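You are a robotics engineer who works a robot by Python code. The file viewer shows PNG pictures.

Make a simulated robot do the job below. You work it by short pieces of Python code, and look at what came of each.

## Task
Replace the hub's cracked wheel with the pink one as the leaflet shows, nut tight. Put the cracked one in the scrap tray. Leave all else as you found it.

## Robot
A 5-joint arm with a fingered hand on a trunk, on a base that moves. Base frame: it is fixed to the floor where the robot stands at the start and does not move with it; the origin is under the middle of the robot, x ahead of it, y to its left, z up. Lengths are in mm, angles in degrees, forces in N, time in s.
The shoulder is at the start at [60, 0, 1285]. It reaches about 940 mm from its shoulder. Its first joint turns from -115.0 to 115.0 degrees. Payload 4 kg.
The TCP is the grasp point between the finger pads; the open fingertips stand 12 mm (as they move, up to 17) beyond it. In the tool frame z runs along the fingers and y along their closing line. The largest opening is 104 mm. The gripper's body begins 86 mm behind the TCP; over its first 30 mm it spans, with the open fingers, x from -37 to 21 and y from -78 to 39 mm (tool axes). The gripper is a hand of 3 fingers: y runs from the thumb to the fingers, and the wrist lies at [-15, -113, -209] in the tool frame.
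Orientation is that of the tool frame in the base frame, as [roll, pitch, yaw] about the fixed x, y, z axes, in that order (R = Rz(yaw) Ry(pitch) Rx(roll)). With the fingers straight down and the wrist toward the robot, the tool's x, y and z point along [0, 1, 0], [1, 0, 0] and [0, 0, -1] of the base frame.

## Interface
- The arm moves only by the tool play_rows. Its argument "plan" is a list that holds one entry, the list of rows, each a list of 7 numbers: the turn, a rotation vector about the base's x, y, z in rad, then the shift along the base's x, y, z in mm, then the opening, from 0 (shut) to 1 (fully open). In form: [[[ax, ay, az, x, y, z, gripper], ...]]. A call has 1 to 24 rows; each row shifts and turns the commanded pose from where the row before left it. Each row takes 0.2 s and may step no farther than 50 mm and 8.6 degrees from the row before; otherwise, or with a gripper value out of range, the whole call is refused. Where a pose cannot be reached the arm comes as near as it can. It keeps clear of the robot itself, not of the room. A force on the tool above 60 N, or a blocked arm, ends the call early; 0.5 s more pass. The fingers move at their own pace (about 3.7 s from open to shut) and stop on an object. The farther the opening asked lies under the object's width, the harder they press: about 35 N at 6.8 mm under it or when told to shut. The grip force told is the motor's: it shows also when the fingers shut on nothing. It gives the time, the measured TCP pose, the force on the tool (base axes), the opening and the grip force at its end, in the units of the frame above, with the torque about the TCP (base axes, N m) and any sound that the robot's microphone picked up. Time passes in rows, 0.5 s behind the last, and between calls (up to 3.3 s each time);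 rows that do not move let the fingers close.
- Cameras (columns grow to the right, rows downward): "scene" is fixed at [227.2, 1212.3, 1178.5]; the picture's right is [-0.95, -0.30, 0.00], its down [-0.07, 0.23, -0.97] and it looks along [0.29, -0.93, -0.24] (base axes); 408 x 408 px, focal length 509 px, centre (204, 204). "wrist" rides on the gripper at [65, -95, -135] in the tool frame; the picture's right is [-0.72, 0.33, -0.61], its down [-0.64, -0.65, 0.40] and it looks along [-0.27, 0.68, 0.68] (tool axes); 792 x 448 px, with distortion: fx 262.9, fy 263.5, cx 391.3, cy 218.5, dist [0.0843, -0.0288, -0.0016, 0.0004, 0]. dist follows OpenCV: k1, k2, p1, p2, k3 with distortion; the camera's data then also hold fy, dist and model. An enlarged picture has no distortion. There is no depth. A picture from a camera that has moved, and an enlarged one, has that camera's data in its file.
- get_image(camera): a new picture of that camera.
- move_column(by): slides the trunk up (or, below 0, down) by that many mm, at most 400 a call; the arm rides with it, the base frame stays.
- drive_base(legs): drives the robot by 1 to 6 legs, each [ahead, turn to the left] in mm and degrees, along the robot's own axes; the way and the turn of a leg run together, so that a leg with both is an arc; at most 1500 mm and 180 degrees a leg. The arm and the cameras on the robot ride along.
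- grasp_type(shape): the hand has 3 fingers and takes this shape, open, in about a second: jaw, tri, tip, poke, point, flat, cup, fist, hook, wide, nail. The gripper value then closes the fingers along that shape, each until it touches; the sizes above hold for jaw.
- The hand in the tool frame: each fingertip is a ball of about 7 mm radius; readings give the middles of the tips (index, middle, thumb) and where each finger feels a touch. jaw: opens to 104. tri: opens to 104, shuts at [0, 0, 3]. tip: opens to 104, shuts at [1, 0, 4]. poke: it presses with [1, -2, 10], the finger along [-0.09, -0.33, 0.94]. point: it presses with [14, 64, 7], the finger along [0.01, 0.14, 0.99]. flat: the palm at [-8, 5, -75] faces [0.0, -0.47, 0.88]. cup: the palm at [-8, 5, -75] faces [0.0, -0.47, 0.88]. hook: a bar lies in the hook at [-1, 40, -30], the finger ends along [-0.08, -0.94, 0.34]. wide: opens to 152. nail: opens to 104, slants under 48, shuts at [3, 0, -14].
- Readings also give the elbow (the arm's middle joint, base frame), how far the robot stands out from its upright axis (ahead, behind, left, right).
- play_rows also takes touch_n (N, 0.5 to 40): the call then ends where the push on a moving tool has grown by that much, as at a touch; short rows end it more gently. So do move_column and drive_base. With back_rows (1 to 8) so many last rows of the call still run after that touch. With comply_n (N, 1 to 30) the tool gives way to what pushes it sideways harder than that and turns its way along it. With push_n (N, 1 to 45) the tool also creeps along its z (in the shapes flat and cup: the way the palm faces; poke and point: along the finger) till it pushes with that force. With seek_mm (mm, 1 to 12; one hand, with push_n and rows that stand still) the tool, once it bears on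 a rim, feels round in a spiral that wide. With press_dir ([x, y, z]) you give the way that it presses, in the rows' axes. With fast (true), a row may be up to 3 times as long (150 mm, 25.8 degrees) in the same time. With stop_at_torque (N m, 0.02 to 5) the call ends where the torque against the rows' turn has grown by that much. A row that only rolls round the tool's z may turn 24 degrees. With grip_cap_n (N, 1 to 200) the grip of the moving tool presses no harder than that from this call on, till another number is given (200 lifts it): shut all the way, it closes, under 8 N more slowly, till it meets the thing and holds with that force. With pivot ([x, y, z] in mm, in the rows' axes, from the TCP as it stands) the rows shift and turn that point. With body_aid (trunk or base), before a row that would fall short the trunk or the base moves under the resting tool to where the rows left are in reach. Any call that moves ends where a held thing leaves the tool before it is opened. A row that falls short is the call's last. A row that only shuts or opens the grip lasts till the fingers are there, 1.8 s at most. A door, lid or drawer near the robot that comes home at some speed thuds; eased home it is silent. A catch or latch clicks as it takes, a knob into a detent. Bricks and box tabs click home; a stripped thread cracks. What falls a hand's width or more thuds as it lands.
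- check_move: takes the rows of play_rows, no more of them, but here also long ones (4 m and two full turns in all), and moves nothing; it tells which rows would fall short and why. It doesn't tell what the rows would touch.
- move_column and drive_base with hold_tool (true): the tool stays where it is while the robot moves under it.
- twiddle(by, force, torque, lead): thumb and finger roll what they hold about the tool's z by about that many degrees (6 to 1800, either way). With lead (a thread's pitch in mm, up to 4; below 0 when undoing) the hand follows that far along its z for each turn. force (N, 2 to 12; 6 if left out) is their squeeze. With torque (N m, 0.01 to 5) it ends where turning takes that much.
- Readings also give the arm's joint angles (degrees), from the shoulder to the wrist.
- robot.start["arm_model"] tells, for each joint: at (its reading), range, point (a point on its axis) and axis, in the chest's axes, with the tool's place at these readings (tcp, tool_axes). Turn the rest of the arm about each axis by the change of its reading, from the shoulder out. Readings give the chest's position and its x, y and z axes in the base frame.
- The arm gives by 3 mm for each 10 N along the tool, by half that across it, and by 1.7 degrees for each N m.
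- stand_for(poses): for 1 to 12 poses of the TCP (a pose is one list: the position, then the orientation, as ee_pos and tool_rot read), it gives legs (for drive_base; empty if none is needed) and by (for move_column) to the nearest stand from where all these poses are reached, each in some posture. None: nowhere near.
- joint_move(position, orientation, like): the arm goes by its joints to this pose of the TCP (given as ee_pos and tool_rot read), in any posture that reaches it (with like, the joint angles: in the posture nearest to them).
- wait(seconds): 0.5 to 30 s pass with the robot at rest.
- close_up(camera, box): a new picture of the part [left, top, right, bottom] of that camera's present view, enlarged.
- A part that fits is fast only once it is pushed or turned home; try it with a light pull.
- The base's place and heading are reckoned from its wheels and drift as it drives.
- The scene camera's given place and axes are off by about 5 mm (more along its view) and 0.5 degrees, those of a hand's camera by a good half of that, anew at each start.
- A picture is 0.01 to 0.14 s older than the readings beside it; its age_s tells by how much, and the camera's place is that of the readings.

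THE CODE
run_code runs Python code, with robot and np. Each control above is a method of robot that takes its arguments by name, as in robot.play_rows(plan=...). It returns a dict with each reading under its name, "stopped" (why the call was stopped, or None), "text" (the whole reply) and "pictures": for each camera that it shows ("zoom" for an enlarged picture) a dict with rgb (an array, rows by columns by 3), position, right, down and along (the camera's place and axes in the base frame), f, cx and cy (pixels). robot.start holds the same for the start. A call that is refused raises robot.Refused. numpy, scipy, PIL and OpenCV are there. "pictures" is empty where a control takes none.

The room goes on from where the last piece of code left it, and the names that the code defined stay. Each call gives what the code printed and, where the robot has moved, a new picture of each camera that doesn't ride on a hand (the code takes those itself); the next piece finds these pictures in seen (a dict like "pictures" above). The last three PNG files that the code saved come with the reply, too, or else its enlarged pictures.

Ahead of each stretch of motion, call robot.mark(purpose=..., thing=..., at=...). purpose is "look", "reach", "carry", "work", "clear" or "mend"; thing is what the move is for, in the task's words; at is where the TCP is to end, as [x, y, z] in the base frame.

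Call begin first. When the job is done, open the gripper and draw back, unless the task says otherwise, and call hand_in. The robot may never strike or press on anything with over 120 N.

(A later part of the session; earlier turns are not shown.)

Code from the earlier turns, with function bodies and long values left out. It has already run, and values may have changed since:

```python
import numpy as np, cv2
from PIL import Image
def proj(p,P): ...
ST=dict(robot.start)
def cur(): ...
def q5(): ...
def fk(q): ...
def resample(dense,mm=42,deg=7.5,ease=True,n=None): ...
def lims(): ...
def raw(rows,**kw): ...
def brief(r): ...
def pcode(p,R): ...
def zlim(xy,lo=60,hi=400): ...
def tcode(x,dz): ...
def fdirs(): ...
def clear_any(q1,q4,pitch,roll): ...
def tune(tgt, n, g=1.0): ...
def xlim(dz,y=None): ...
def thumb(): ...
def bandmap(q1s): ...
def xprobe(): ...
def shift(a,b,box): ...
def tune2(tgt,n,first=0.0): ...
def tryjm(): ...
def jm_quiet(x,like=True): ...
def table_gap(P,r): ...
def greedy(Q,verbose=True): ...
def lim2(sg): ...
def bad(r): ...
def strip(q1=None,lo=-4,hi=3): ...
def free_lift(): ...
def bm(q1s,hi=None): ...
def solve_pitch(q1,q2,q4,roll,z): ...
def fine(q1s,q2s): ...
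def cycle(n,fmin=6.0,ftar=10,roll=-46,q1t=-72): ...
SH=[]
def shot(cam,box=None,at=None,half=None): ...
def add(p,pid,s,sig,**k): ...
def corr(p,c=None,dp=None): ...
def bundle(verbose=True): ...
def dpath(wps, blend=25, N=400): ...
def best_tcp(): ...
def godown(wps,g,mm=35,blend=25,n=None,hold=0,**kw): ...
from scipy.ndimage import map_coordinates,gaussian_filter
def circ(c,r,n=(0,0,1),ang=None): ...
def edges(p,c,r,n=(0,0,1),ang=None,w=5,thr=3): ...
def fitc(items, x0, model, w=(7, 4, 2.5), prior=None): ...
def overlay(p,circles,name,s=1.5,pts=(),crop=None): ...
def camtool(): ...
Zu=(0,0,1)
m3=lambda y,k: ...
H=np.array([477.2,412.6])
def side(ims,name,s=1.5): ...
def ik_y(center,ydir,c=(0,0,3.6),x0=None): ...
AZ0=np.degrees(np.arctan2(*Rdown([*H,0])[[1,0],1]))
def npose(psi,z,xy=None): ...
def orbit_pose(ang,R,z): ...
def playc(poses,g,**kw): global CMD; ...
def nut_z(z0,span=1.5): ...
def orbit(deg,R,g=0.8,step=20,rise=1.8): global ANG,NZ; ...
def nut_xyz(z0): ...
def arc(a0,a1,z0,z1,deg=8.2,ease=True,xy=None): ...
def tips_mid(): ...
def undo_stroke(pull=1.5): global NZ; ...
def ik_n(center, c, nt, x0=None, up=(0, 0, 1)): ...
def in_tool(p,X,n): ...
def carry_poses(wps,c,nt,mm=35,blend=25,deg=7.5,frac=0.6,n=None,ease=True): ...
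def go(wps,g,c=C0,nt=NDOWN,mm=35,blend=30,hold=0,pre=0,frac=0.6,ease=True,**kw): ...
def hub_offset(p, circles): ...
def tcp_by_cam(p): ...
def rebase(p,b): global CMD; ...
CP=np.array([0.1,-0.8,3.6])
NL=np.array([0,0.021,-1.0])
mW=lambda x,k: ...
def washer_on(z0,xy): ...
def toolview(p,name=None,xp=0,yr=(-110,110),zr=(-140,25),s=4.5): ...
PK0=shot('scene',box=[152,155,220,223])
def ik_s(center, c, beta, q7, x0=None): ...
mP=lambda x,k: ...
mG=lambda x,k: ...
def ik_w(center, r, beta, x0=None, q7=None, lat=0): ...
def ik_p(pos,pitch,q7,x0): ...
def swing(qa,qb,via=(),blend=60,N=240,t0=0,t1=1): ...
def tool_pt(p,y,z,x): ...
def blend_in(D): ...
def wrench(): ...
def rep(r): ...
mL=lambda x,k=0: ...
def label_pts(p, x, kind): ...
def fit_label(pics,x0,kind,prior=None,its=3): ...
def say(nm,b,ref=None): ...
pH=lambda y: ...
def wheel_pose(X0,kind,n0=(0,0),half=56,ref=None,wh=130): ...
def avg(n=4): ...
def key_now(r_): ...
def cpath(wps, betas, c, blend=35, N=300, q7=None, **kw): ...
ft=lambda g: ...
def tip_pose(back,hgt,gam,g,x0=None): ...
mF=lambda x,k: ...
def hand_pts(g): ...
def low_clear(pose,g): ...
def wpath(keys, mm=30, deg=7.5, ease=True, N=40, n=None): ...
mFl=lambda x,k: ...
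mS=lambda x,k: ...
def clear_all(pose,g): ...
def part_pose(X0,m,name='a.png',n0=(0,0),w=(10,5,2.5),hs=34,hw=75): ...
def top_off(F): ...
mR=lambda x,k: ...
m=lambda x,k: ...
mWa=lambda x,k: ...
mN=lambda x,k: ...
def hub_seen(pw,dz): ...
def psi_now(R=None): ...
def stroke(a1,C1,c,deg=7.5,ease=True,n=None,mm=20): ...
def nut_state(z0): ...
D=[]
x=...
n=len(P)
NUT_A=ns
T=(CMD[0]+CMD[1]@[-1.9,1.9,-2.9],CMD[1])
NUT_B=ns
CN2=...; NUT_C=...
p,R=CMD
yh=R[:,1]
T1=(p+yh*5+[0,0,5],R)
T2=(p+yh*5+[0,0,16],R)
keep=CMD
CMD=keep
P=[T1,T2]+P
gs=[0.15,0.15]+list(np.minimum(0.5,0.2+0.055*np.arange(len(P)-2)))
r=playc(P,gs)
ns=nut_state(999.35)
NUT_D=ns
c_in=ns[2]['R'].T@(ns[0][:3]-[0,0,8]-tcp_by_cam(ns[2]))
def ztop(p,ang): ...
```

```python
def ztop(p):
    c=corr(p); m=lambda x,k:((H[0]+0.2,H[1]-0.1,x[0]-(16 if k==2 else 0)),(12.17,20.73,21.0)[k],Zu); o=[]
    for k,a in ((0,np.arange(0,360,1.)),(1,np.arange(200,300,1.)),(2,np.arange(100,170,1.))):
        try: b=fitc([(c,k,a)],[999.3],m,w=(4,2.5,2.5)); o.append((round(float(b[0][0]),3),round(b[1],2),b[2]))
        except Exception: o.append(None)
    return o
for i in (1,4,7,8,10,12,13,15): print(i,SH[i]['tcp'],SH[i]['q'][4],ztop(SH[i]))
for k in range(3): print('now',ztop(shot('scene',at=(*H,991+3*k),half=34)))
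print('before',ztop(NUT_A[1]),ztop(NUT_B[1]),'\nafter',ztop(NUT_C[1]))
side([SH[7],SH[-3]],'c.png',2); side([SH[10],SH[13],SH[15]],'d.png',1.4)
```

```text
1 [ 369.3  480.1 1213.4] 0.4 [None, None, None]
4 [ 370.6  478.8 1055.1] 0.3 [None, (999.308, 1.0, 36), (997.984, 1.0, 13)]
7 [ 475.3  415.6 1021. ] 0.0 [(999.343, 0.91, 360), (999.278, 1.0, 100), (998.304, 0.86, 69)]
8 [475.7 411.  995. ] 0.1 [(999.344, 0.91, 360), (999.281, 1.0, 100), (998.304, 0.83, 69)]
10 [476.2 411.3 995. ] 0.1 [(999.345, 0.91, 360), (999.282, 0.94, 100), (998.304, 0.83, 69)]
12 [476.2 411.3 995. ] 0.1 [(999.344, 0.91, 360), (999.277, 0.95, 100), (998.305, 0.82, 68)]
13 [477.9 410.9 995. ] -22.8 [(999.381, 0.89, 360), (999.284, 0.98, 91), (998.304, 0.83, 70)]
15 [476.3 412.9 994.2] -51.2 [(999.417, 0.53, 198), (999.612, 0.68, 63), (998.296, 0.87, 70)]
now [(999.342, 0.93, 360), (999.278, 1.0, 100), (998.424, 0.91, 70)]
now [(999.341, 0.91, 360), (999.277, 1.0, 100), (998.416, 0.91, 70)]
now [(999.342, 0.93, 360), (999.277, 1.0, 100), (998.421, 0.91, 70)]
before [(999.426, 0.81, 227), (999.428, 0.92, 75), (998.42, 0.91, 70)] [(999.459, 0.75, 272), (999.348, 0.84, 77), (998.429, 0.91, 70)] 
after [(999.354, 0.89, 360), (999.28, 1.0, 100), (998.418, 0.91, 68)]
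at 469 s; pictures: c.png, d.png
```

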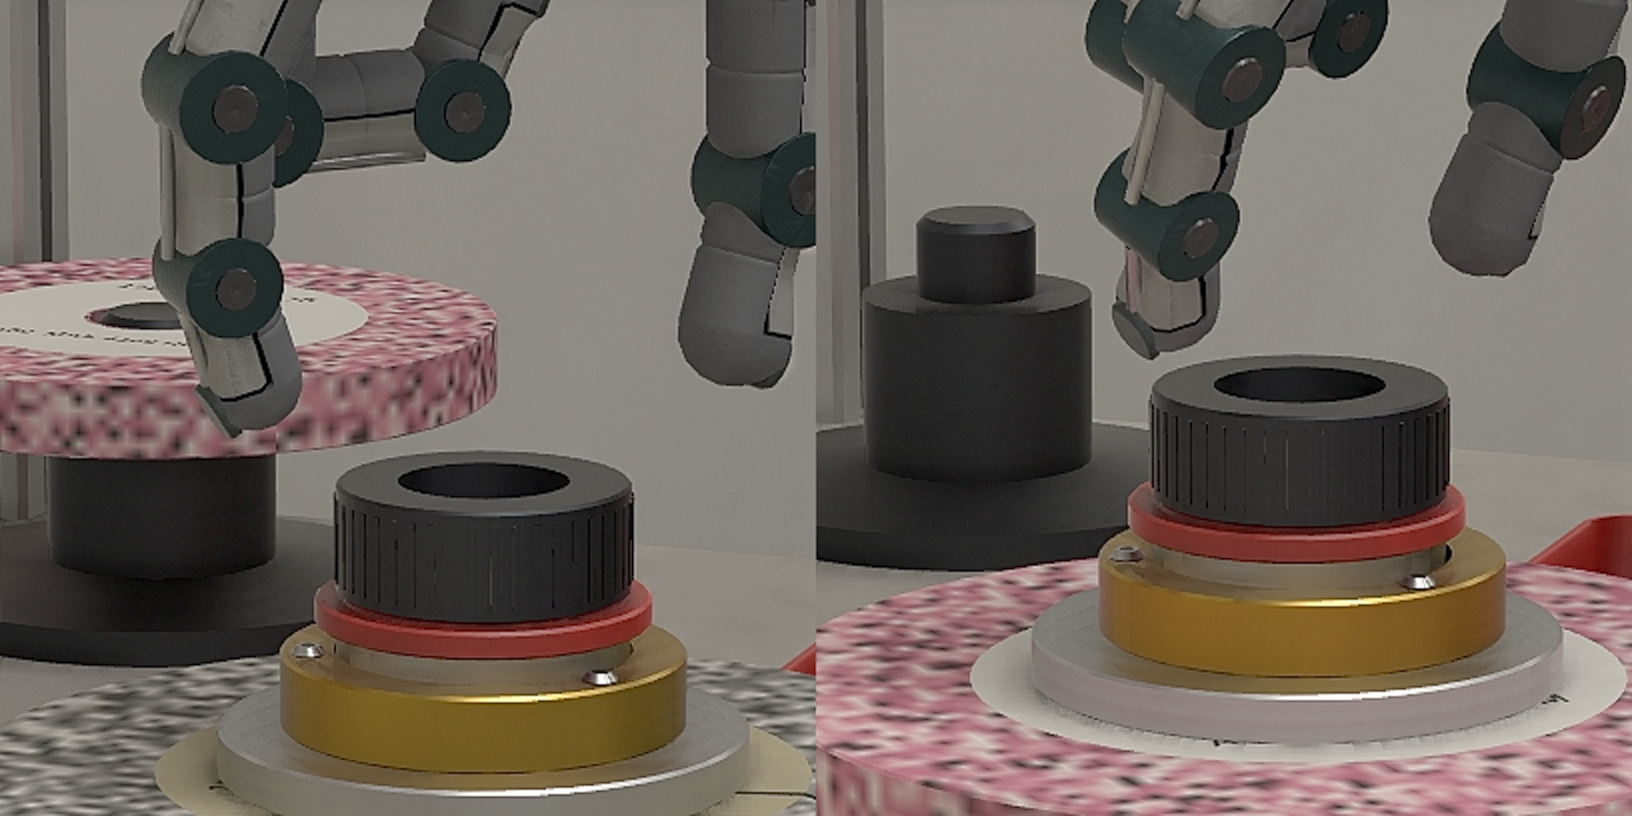

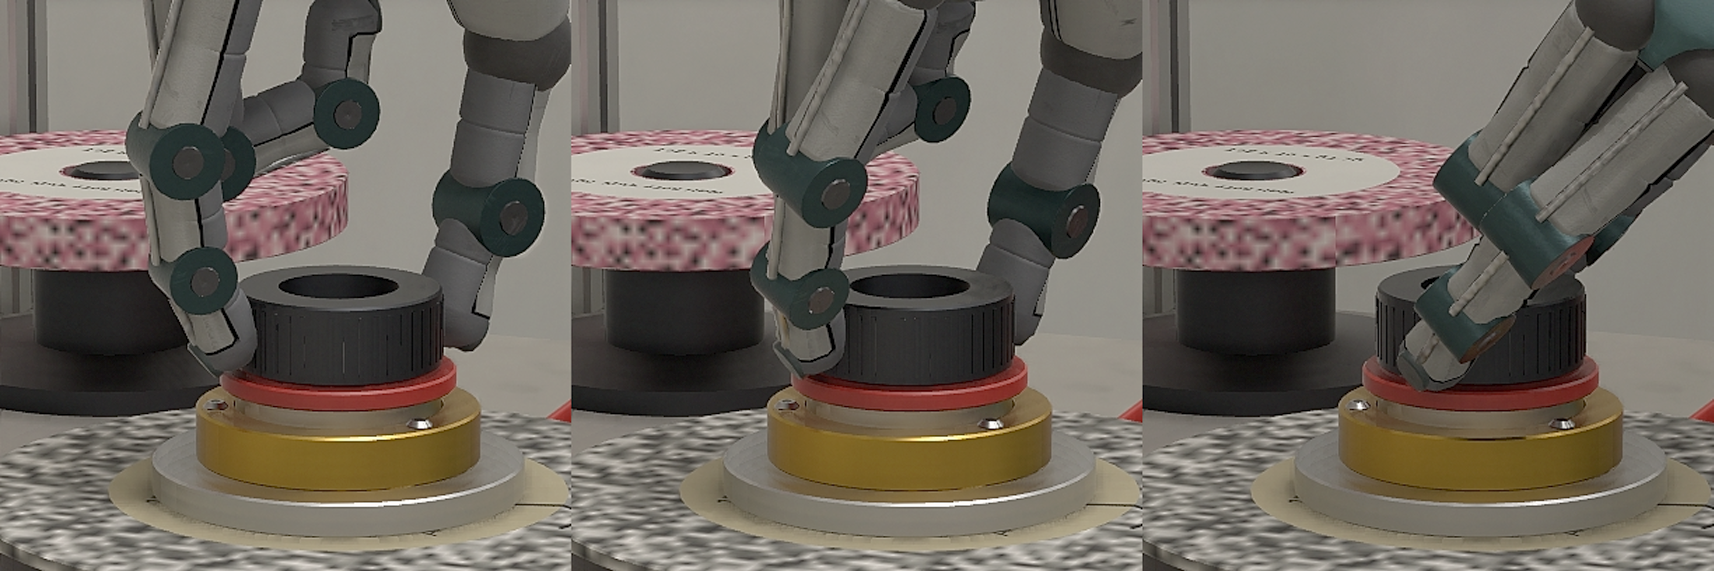

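```python
print(CMD[0]); CMD=(np.r_[H,991.35]-CMD[1]@c_in,CMD[1]); print(CMD[0],psi_now())
robot.mark(purpose='work',thing='nut',at=[477,413,995])
r=playc(stroke(20,[*H,1006],CN2,mm=7,ease=False),0.49)
r=playc(stroke(20,[*H,991.4],CN2,mm=8),0.47); brief(r)
ns=nut_state(999.35); c_in=ns[2]['R'].T@(ns[0][:3]-[0,0,8]-tcp_by_cam(ns[2])); print(c_in)
d=c_in-CN2
if np.linalg.norm(d)<3.5:
    T=(CMD[0]+CMD[1]@(0.8*d),CMD[1])
    r=playc([T,T,T],[0.44,0.0,0.0],grip_cap_n=32); rep(r)
    C=CMD[0]+CMD[1]@CN2
    r=playc(stroke(7,C,CN2,deg=4.6,ease=False),0.0,stop_at_torque=0.42); rep(r); print(psi_now(cur()[1]))
    ns=nut_state(999.35); print(ztop(ns[1])); NUT_E=ns
```

```text
[ 476.86  413.76 1017.43]
[ 473.1   409.1  1019.14] 22.00000000000034
t 471.4 q [-44.8  47.6 106.2 -13.5 -23.8] tcp [478.3, 413.2, 994.6] [179.8, 15.0, 153.5] F [-0.9, 0.8, 0.0] open 48.4 []
   nut (wrist) [ 477.69  413.43 1000.1 ] tilt [ 0.16 -0.09] 0.95 | scene top (999.35, 0.93) bottom 982.52 1.0
[0.58 0.76 4.06]
t 473.5 q [-44.7  47.8 105.7 -12.9 -23.5] tcp [478.4, 413.1, 993.3] beta -75.4 | F(h,l,z) [ 2.6 -3.4  0.6] mean [-0.2 -1.   0.3] M [-0.01 -0.   -0.07] | open 31.7 grip 32.9 None
   tips [[1.3, 23.9, 3.8], [-7.8, -3.1, -58.6], [-0.7, -24.8, 2.6]] touch [[1.2, 20.0, 4.2], None, [-0.2, -19.9, 2.8]] []
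t 474.6 q [-44.   48.  104.7 -10.2  -8.5] tcp [475.4, 413.7, 993.0] beta -85.0 | F(h,l,z) [ 2.5 -2.8  0.6] mean None M [ 0.09 -0.04  0.25] | open 29.3 grip 32.1 None
   tips [[2.5, 23.0, 3.8], [-8.3, -1.8, -58.6], [-5.8, -25.3, 1.1]] touch [[1.2, 19.3, 4.4], None, [-4.8, -21.2, 2.0]] []
7.444791124966898
   nut (wrist) [476.12 414.18 999.98] tilt [ 0.66 -0.05] 0.89 | scene top (999.34, 0.93) bottom 982.51 1.0
[(999.343, 0.93, 360), (999.247, 0.85, 96), (998.422, 0.91, 69)]
at 475 s; pictures: scene, a.png, b.png
```

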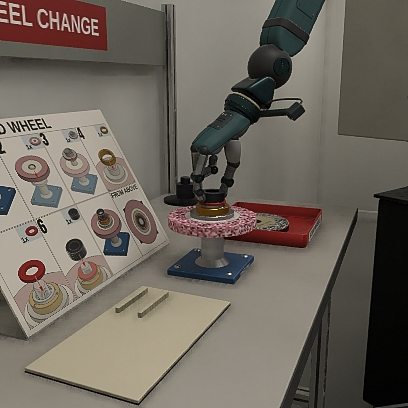

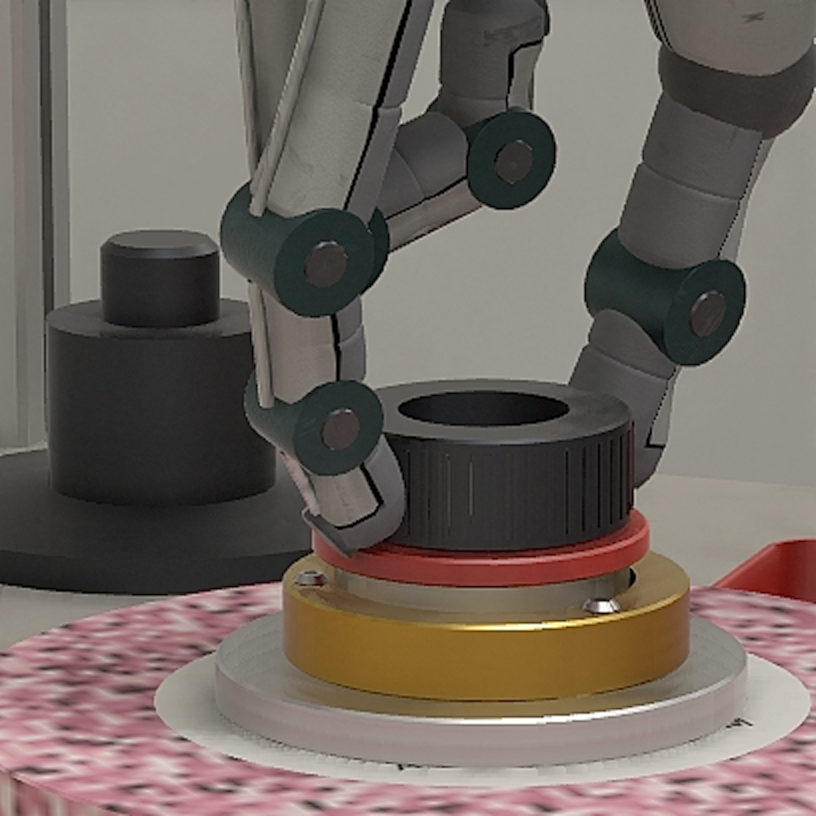

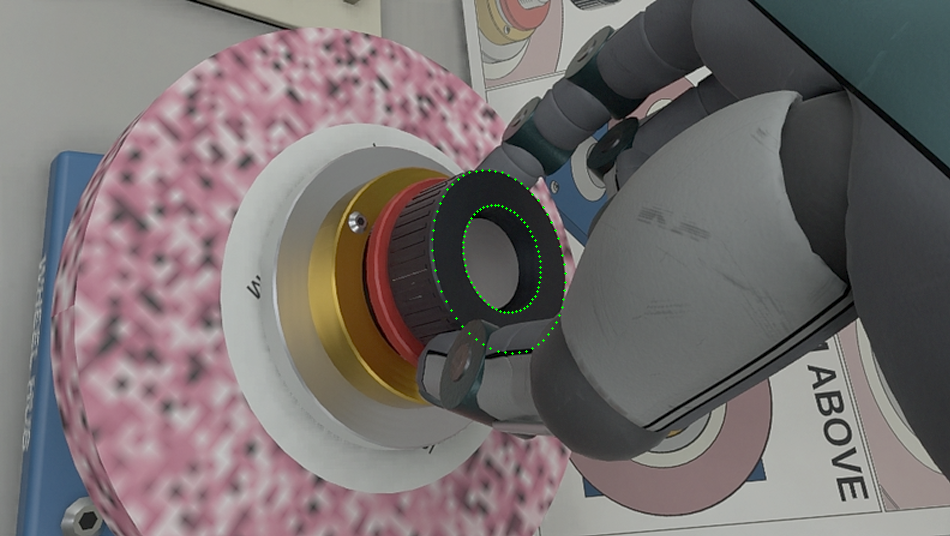

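```python
r=playc(stroke(-3,C,CN2,deg=4.6,ease=False),0.0,stop_at_torque=0.3); rep(r); print(psi_now(cur()[1]))
ns=nut_state(999.35); print(ztop(ns[1])); NUT_F=ns
def knurl(p,a=np.arange(150,205,0.1)):
    c=corr(p); im=p['rgb'].astype(float).mean(2); o=0
    for z in np.arange(987,997,0.5):
        uv=proj(c,np.stack([H[0]+21.1*np.cos(np.radians(a-20)),H[1]+21.1*np.sin(np.radians(a-20)),np.full(len(a),z)],1)); o=o+map_coordinates(im,[uv[:,1]-.5,uv[:,0]-.5],order=3)
    return o/20
K=np.array([knurl(n_[1]) for n_ in (NUT_A,NUT_B,NUT_C,NUT_D,NUT_E,NUT_F)]); K=K-gaussian_filter(K,(0,40))
im=np.repeat(np.clip(128+K*14,0,255),60,0).astype(np.uint8); Image.fromarray(cv2.resize(im,None,fx=2,fy=1)).save('c.png')
```

```text
t 475.6 q [-43.5  48.  104.7  -9.9   2.4] tcp [475.9, 414.7, 994.5] beta -88.6 | F(h,l,z) [-5.9  0.   0.1] mean None M [-0.07  0.01  0.56] | open 28.3 grip 32.2 None
   tips [[3.5, 21.7, 4.1], [-8.3, -1.8, -58.6], [-10.3, -25.0, 1.3]] touch [[1.1, 19.1, 3.6], None, [-7.9, -20.9, 1.5]] []
-1.786242290452691
   nut (wrist) [ 477.35  412.91 1001.23] tilt [1.11 0.28] 0.82 | scene top (999.34, 0.93) bottom 982.51 1.0
[(999.344, 0.93, 360), (999.248, 0.87, 92), (998.42, 0.91, 69)]
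at 476 s; pictures: scene, a.png, b.png, c.png
```

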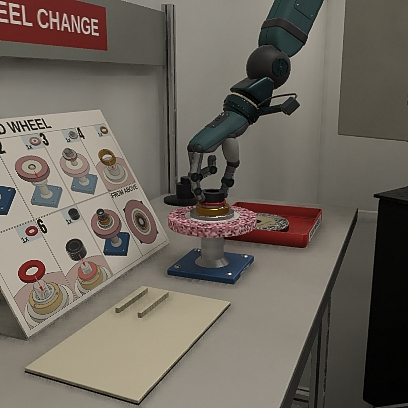

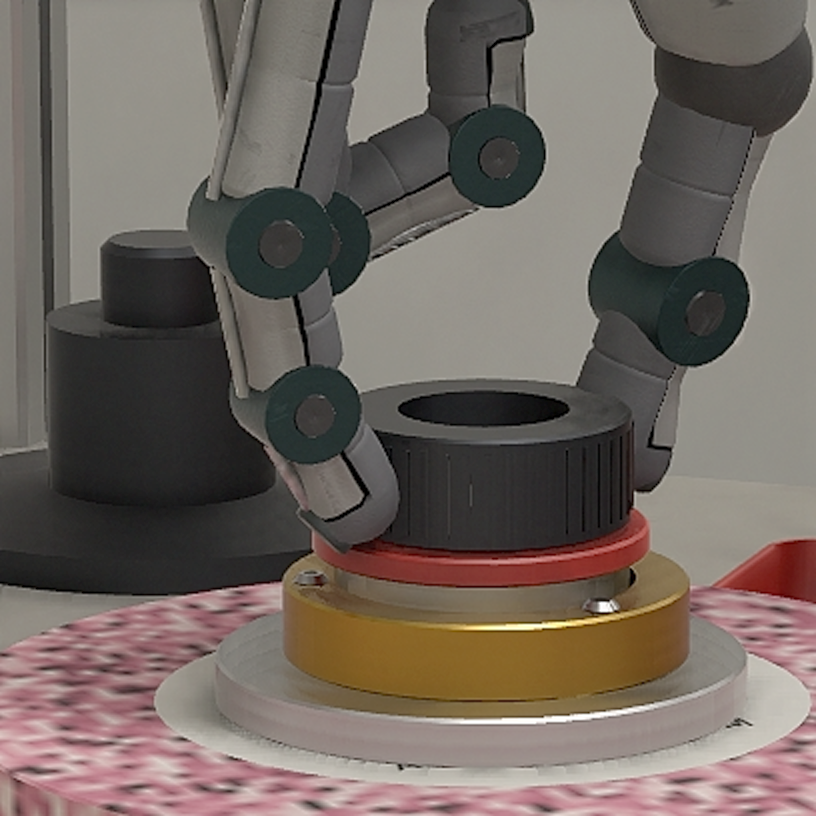

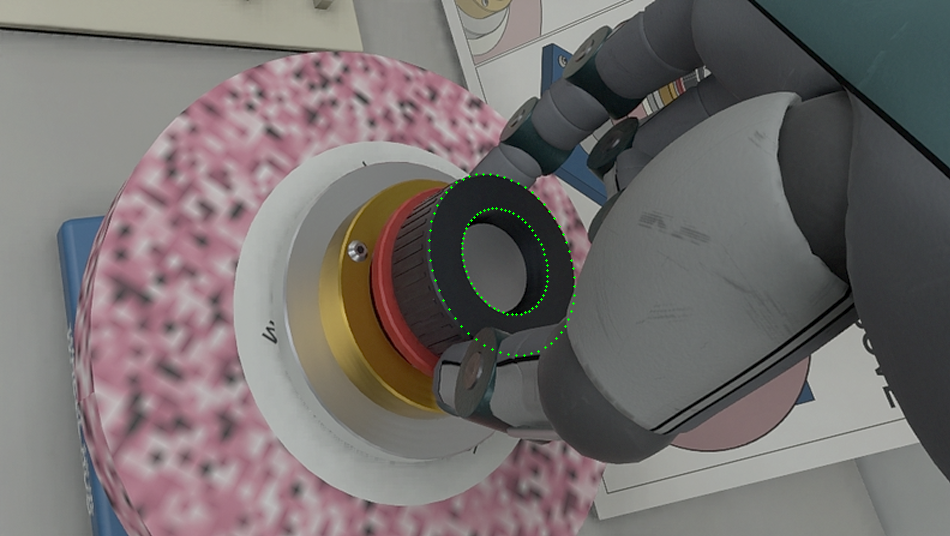

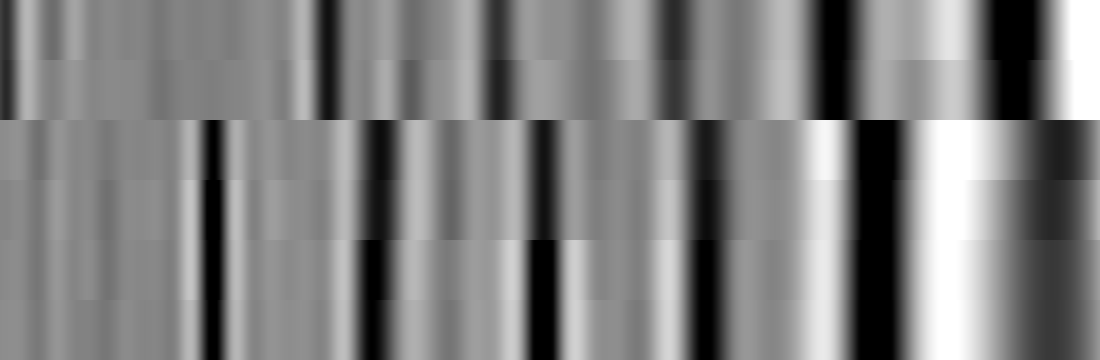

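```python
robot.mark(purpose='clear',thing='nut',at=[430,368,1125])
r=playc([CMD],0.55); rep(r)
if not bad(r) and ST['opening']>48:
    c0=CMD[0]+CMD[1]@CP
    r=go([[c0[0],c0[1],1060],[430,368,1121]],lambda n:list(np.minimum(0.9,0.58+0.055*np.arange(n))),c=CP,nt=NL,mm=28,blend=30)
ps=shot('scene',at=(*H,985),half=34); print(ztop(ps))
pl=shot('scene',at=(*H,950),half=56); say('pink on hub',fit_label([corr(pl)],[*H,957,0,0],'pink',pH))
K=np.array([knurl(p_) for p_ in (NUT_F[1],ps)]); K=K-gaussian_filter(K,(0,40)); print('knurl shift deg',(np.argmax([np.dot(K[0,30:440],K[1,30+s:440+s]) for s in range(-30,31)])-30)*0.1)
TR2=shot('scene',box=[212,170,338,296]); ST2=shot('scene',box=[152,155,220,223]); S=shot('scene')
side([S],'a.png',2.5); side([pl,ps],'b.png',1.8); side([TR2,PK0,ST2],'c.png',1.3)
```

```text
t 477.9 q [-43.3  47.9 104.7  -9.6   3.5] tcp [475.7, 415.1, 994.8] beta -87.9 | F(h,l,z) [-0.8 -0.2 -0.2] mean [-1.9  0.9  0.2] M [0.01 0.   0.04] | open 57.1 grip 0.1 None
   tips [[0.2, 35.8, 4.3], [-8.1, -3.6, -46.9], [0.1, -36.4, 2.6]] touch None []
t 479.8 q [-43.4  23.1 121.3  -2.6  -0.2] tcp [428.7, 369.9, 1124.8] [178.8, 0.2, 133.5] F [-0.5, 0.6, -0.1] open 92.7 []
[(999.343, 0.92, 360), (999.279, 1.0, 100), (998.367, 0.76, 70)]
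   pink on hub [474.3  412.6  946.52] off(h,l) [-2.4   1.62] far-down -14.91 left-down -5.06 0.94 16
knurl shift deg 0.1
at 480 s; pictures: scene, a.png, b.png, c.png
```

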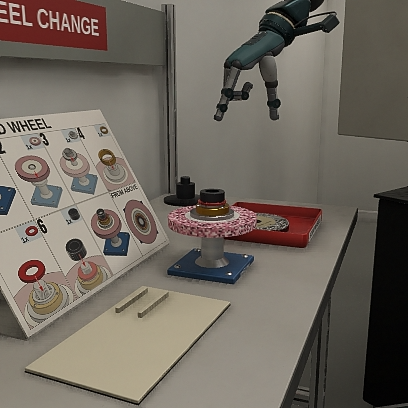

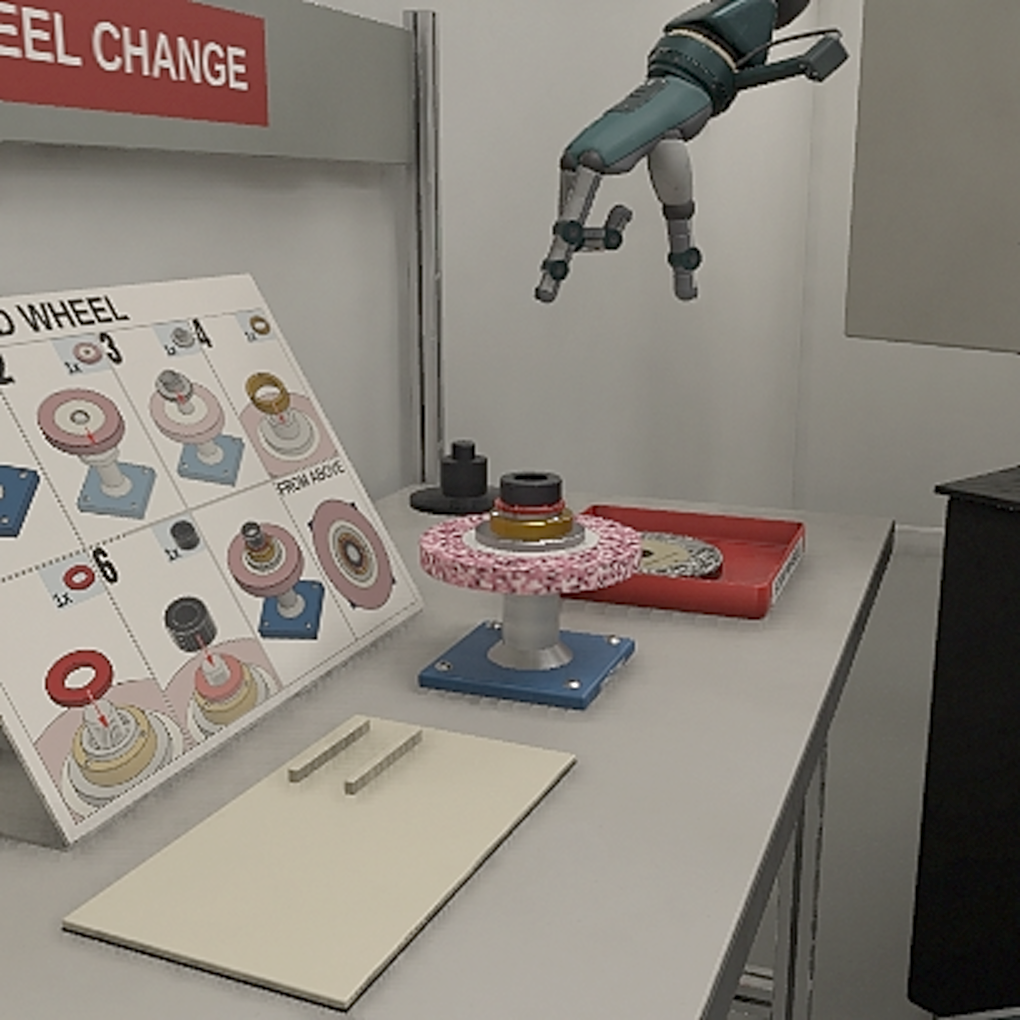

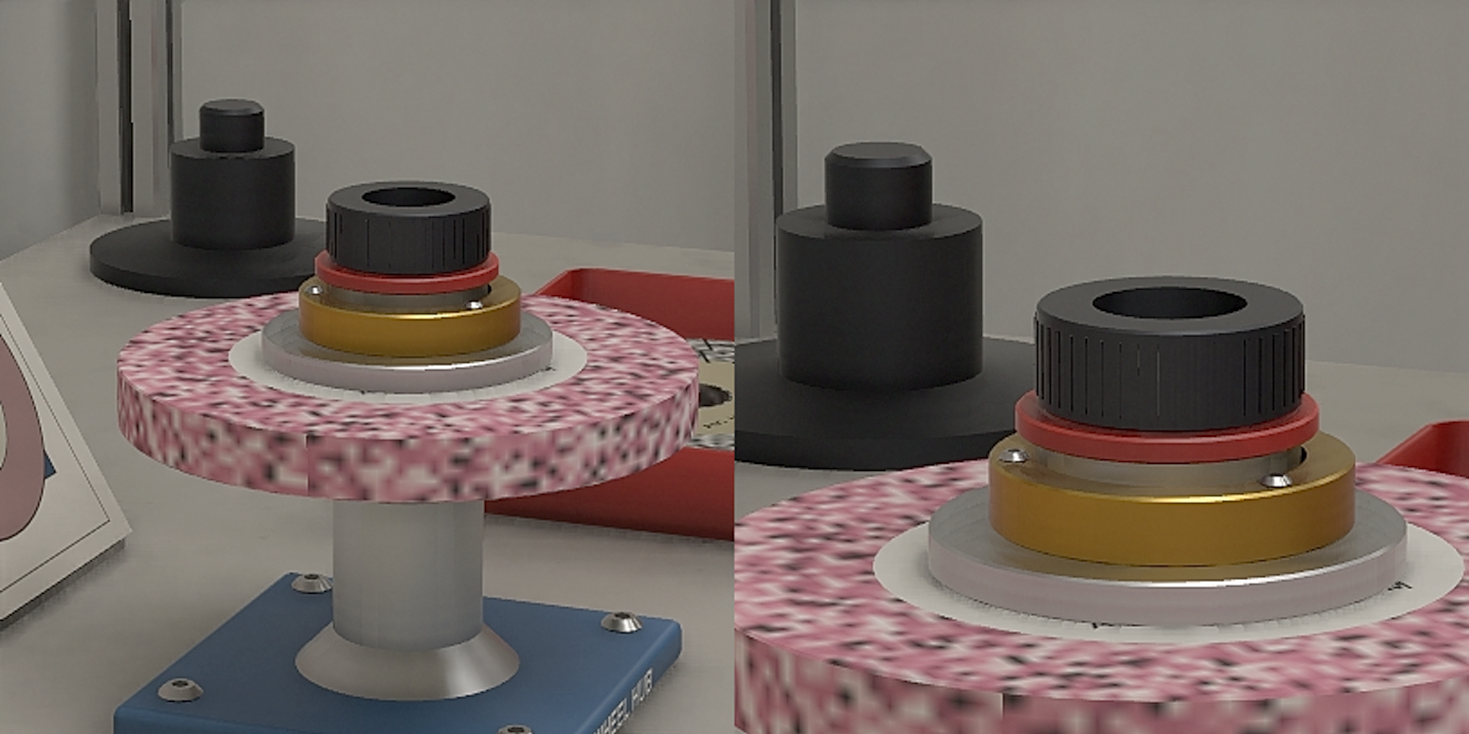

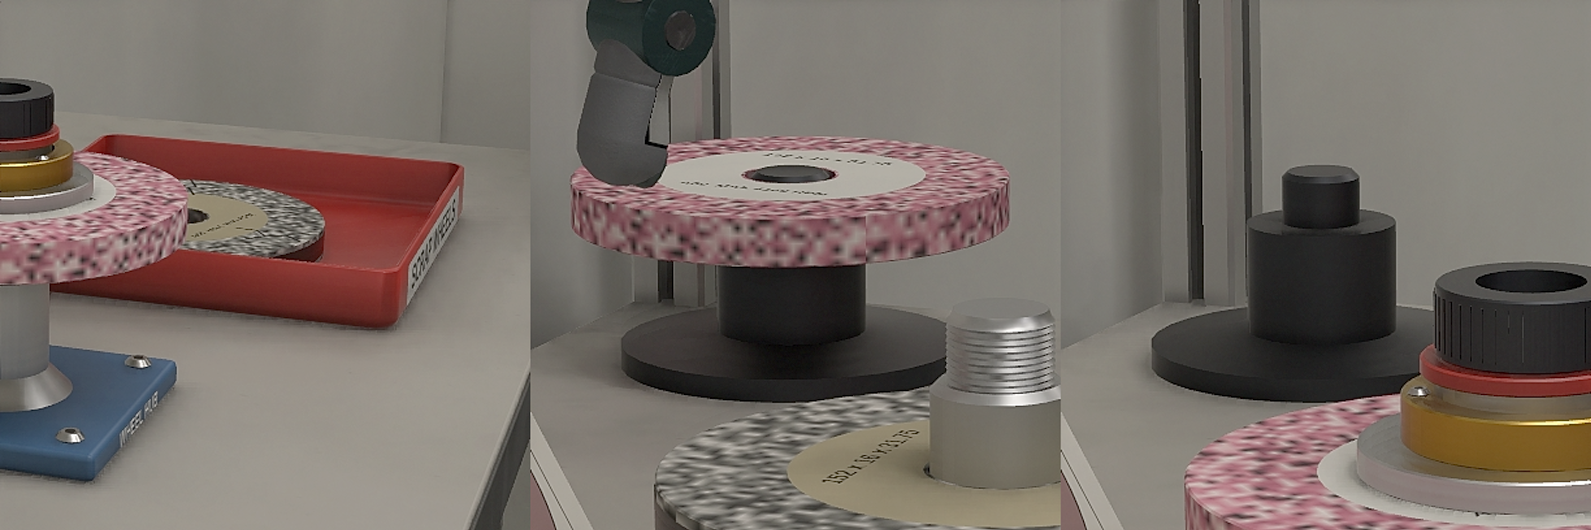

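```python
m=lambda x,k:((x[0],H[1],x[1]-(0,16.4)[k]),(46.87,75.5)[k],(x[2],x[3],1))
b=fitc([(corr(pl),0,np.arange(0,215,2)),(corr(pl),1,np.arange(30,190,2))],[H[0],957,0,0],m,w=(5,3,2.5)); print(b[0][:2],'tilt deg',np.degrees(b[0][2:]),b[1:])
overlay(corr(pl),[m(b[0],0),m(b[0],1)],'a.png',2)
```

```text
[477.18 957.13] tilt deg [-0.    0.08] (0.9005847953216374, 171)
at 480 s; pictures: a.png
```

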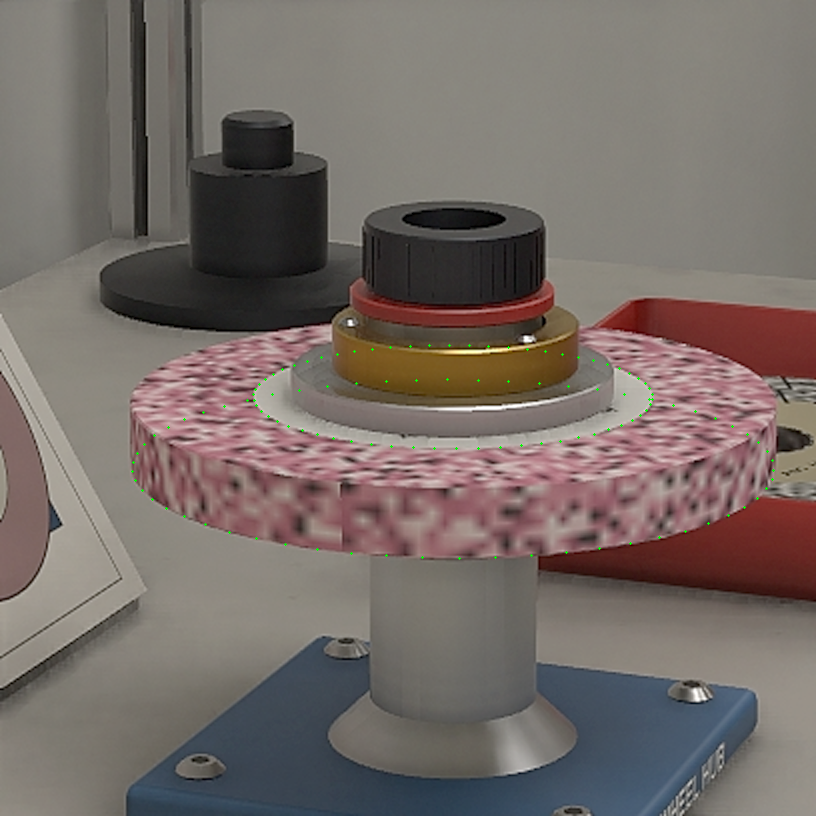

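Request:
hand_in()

```text
Handed in.
```

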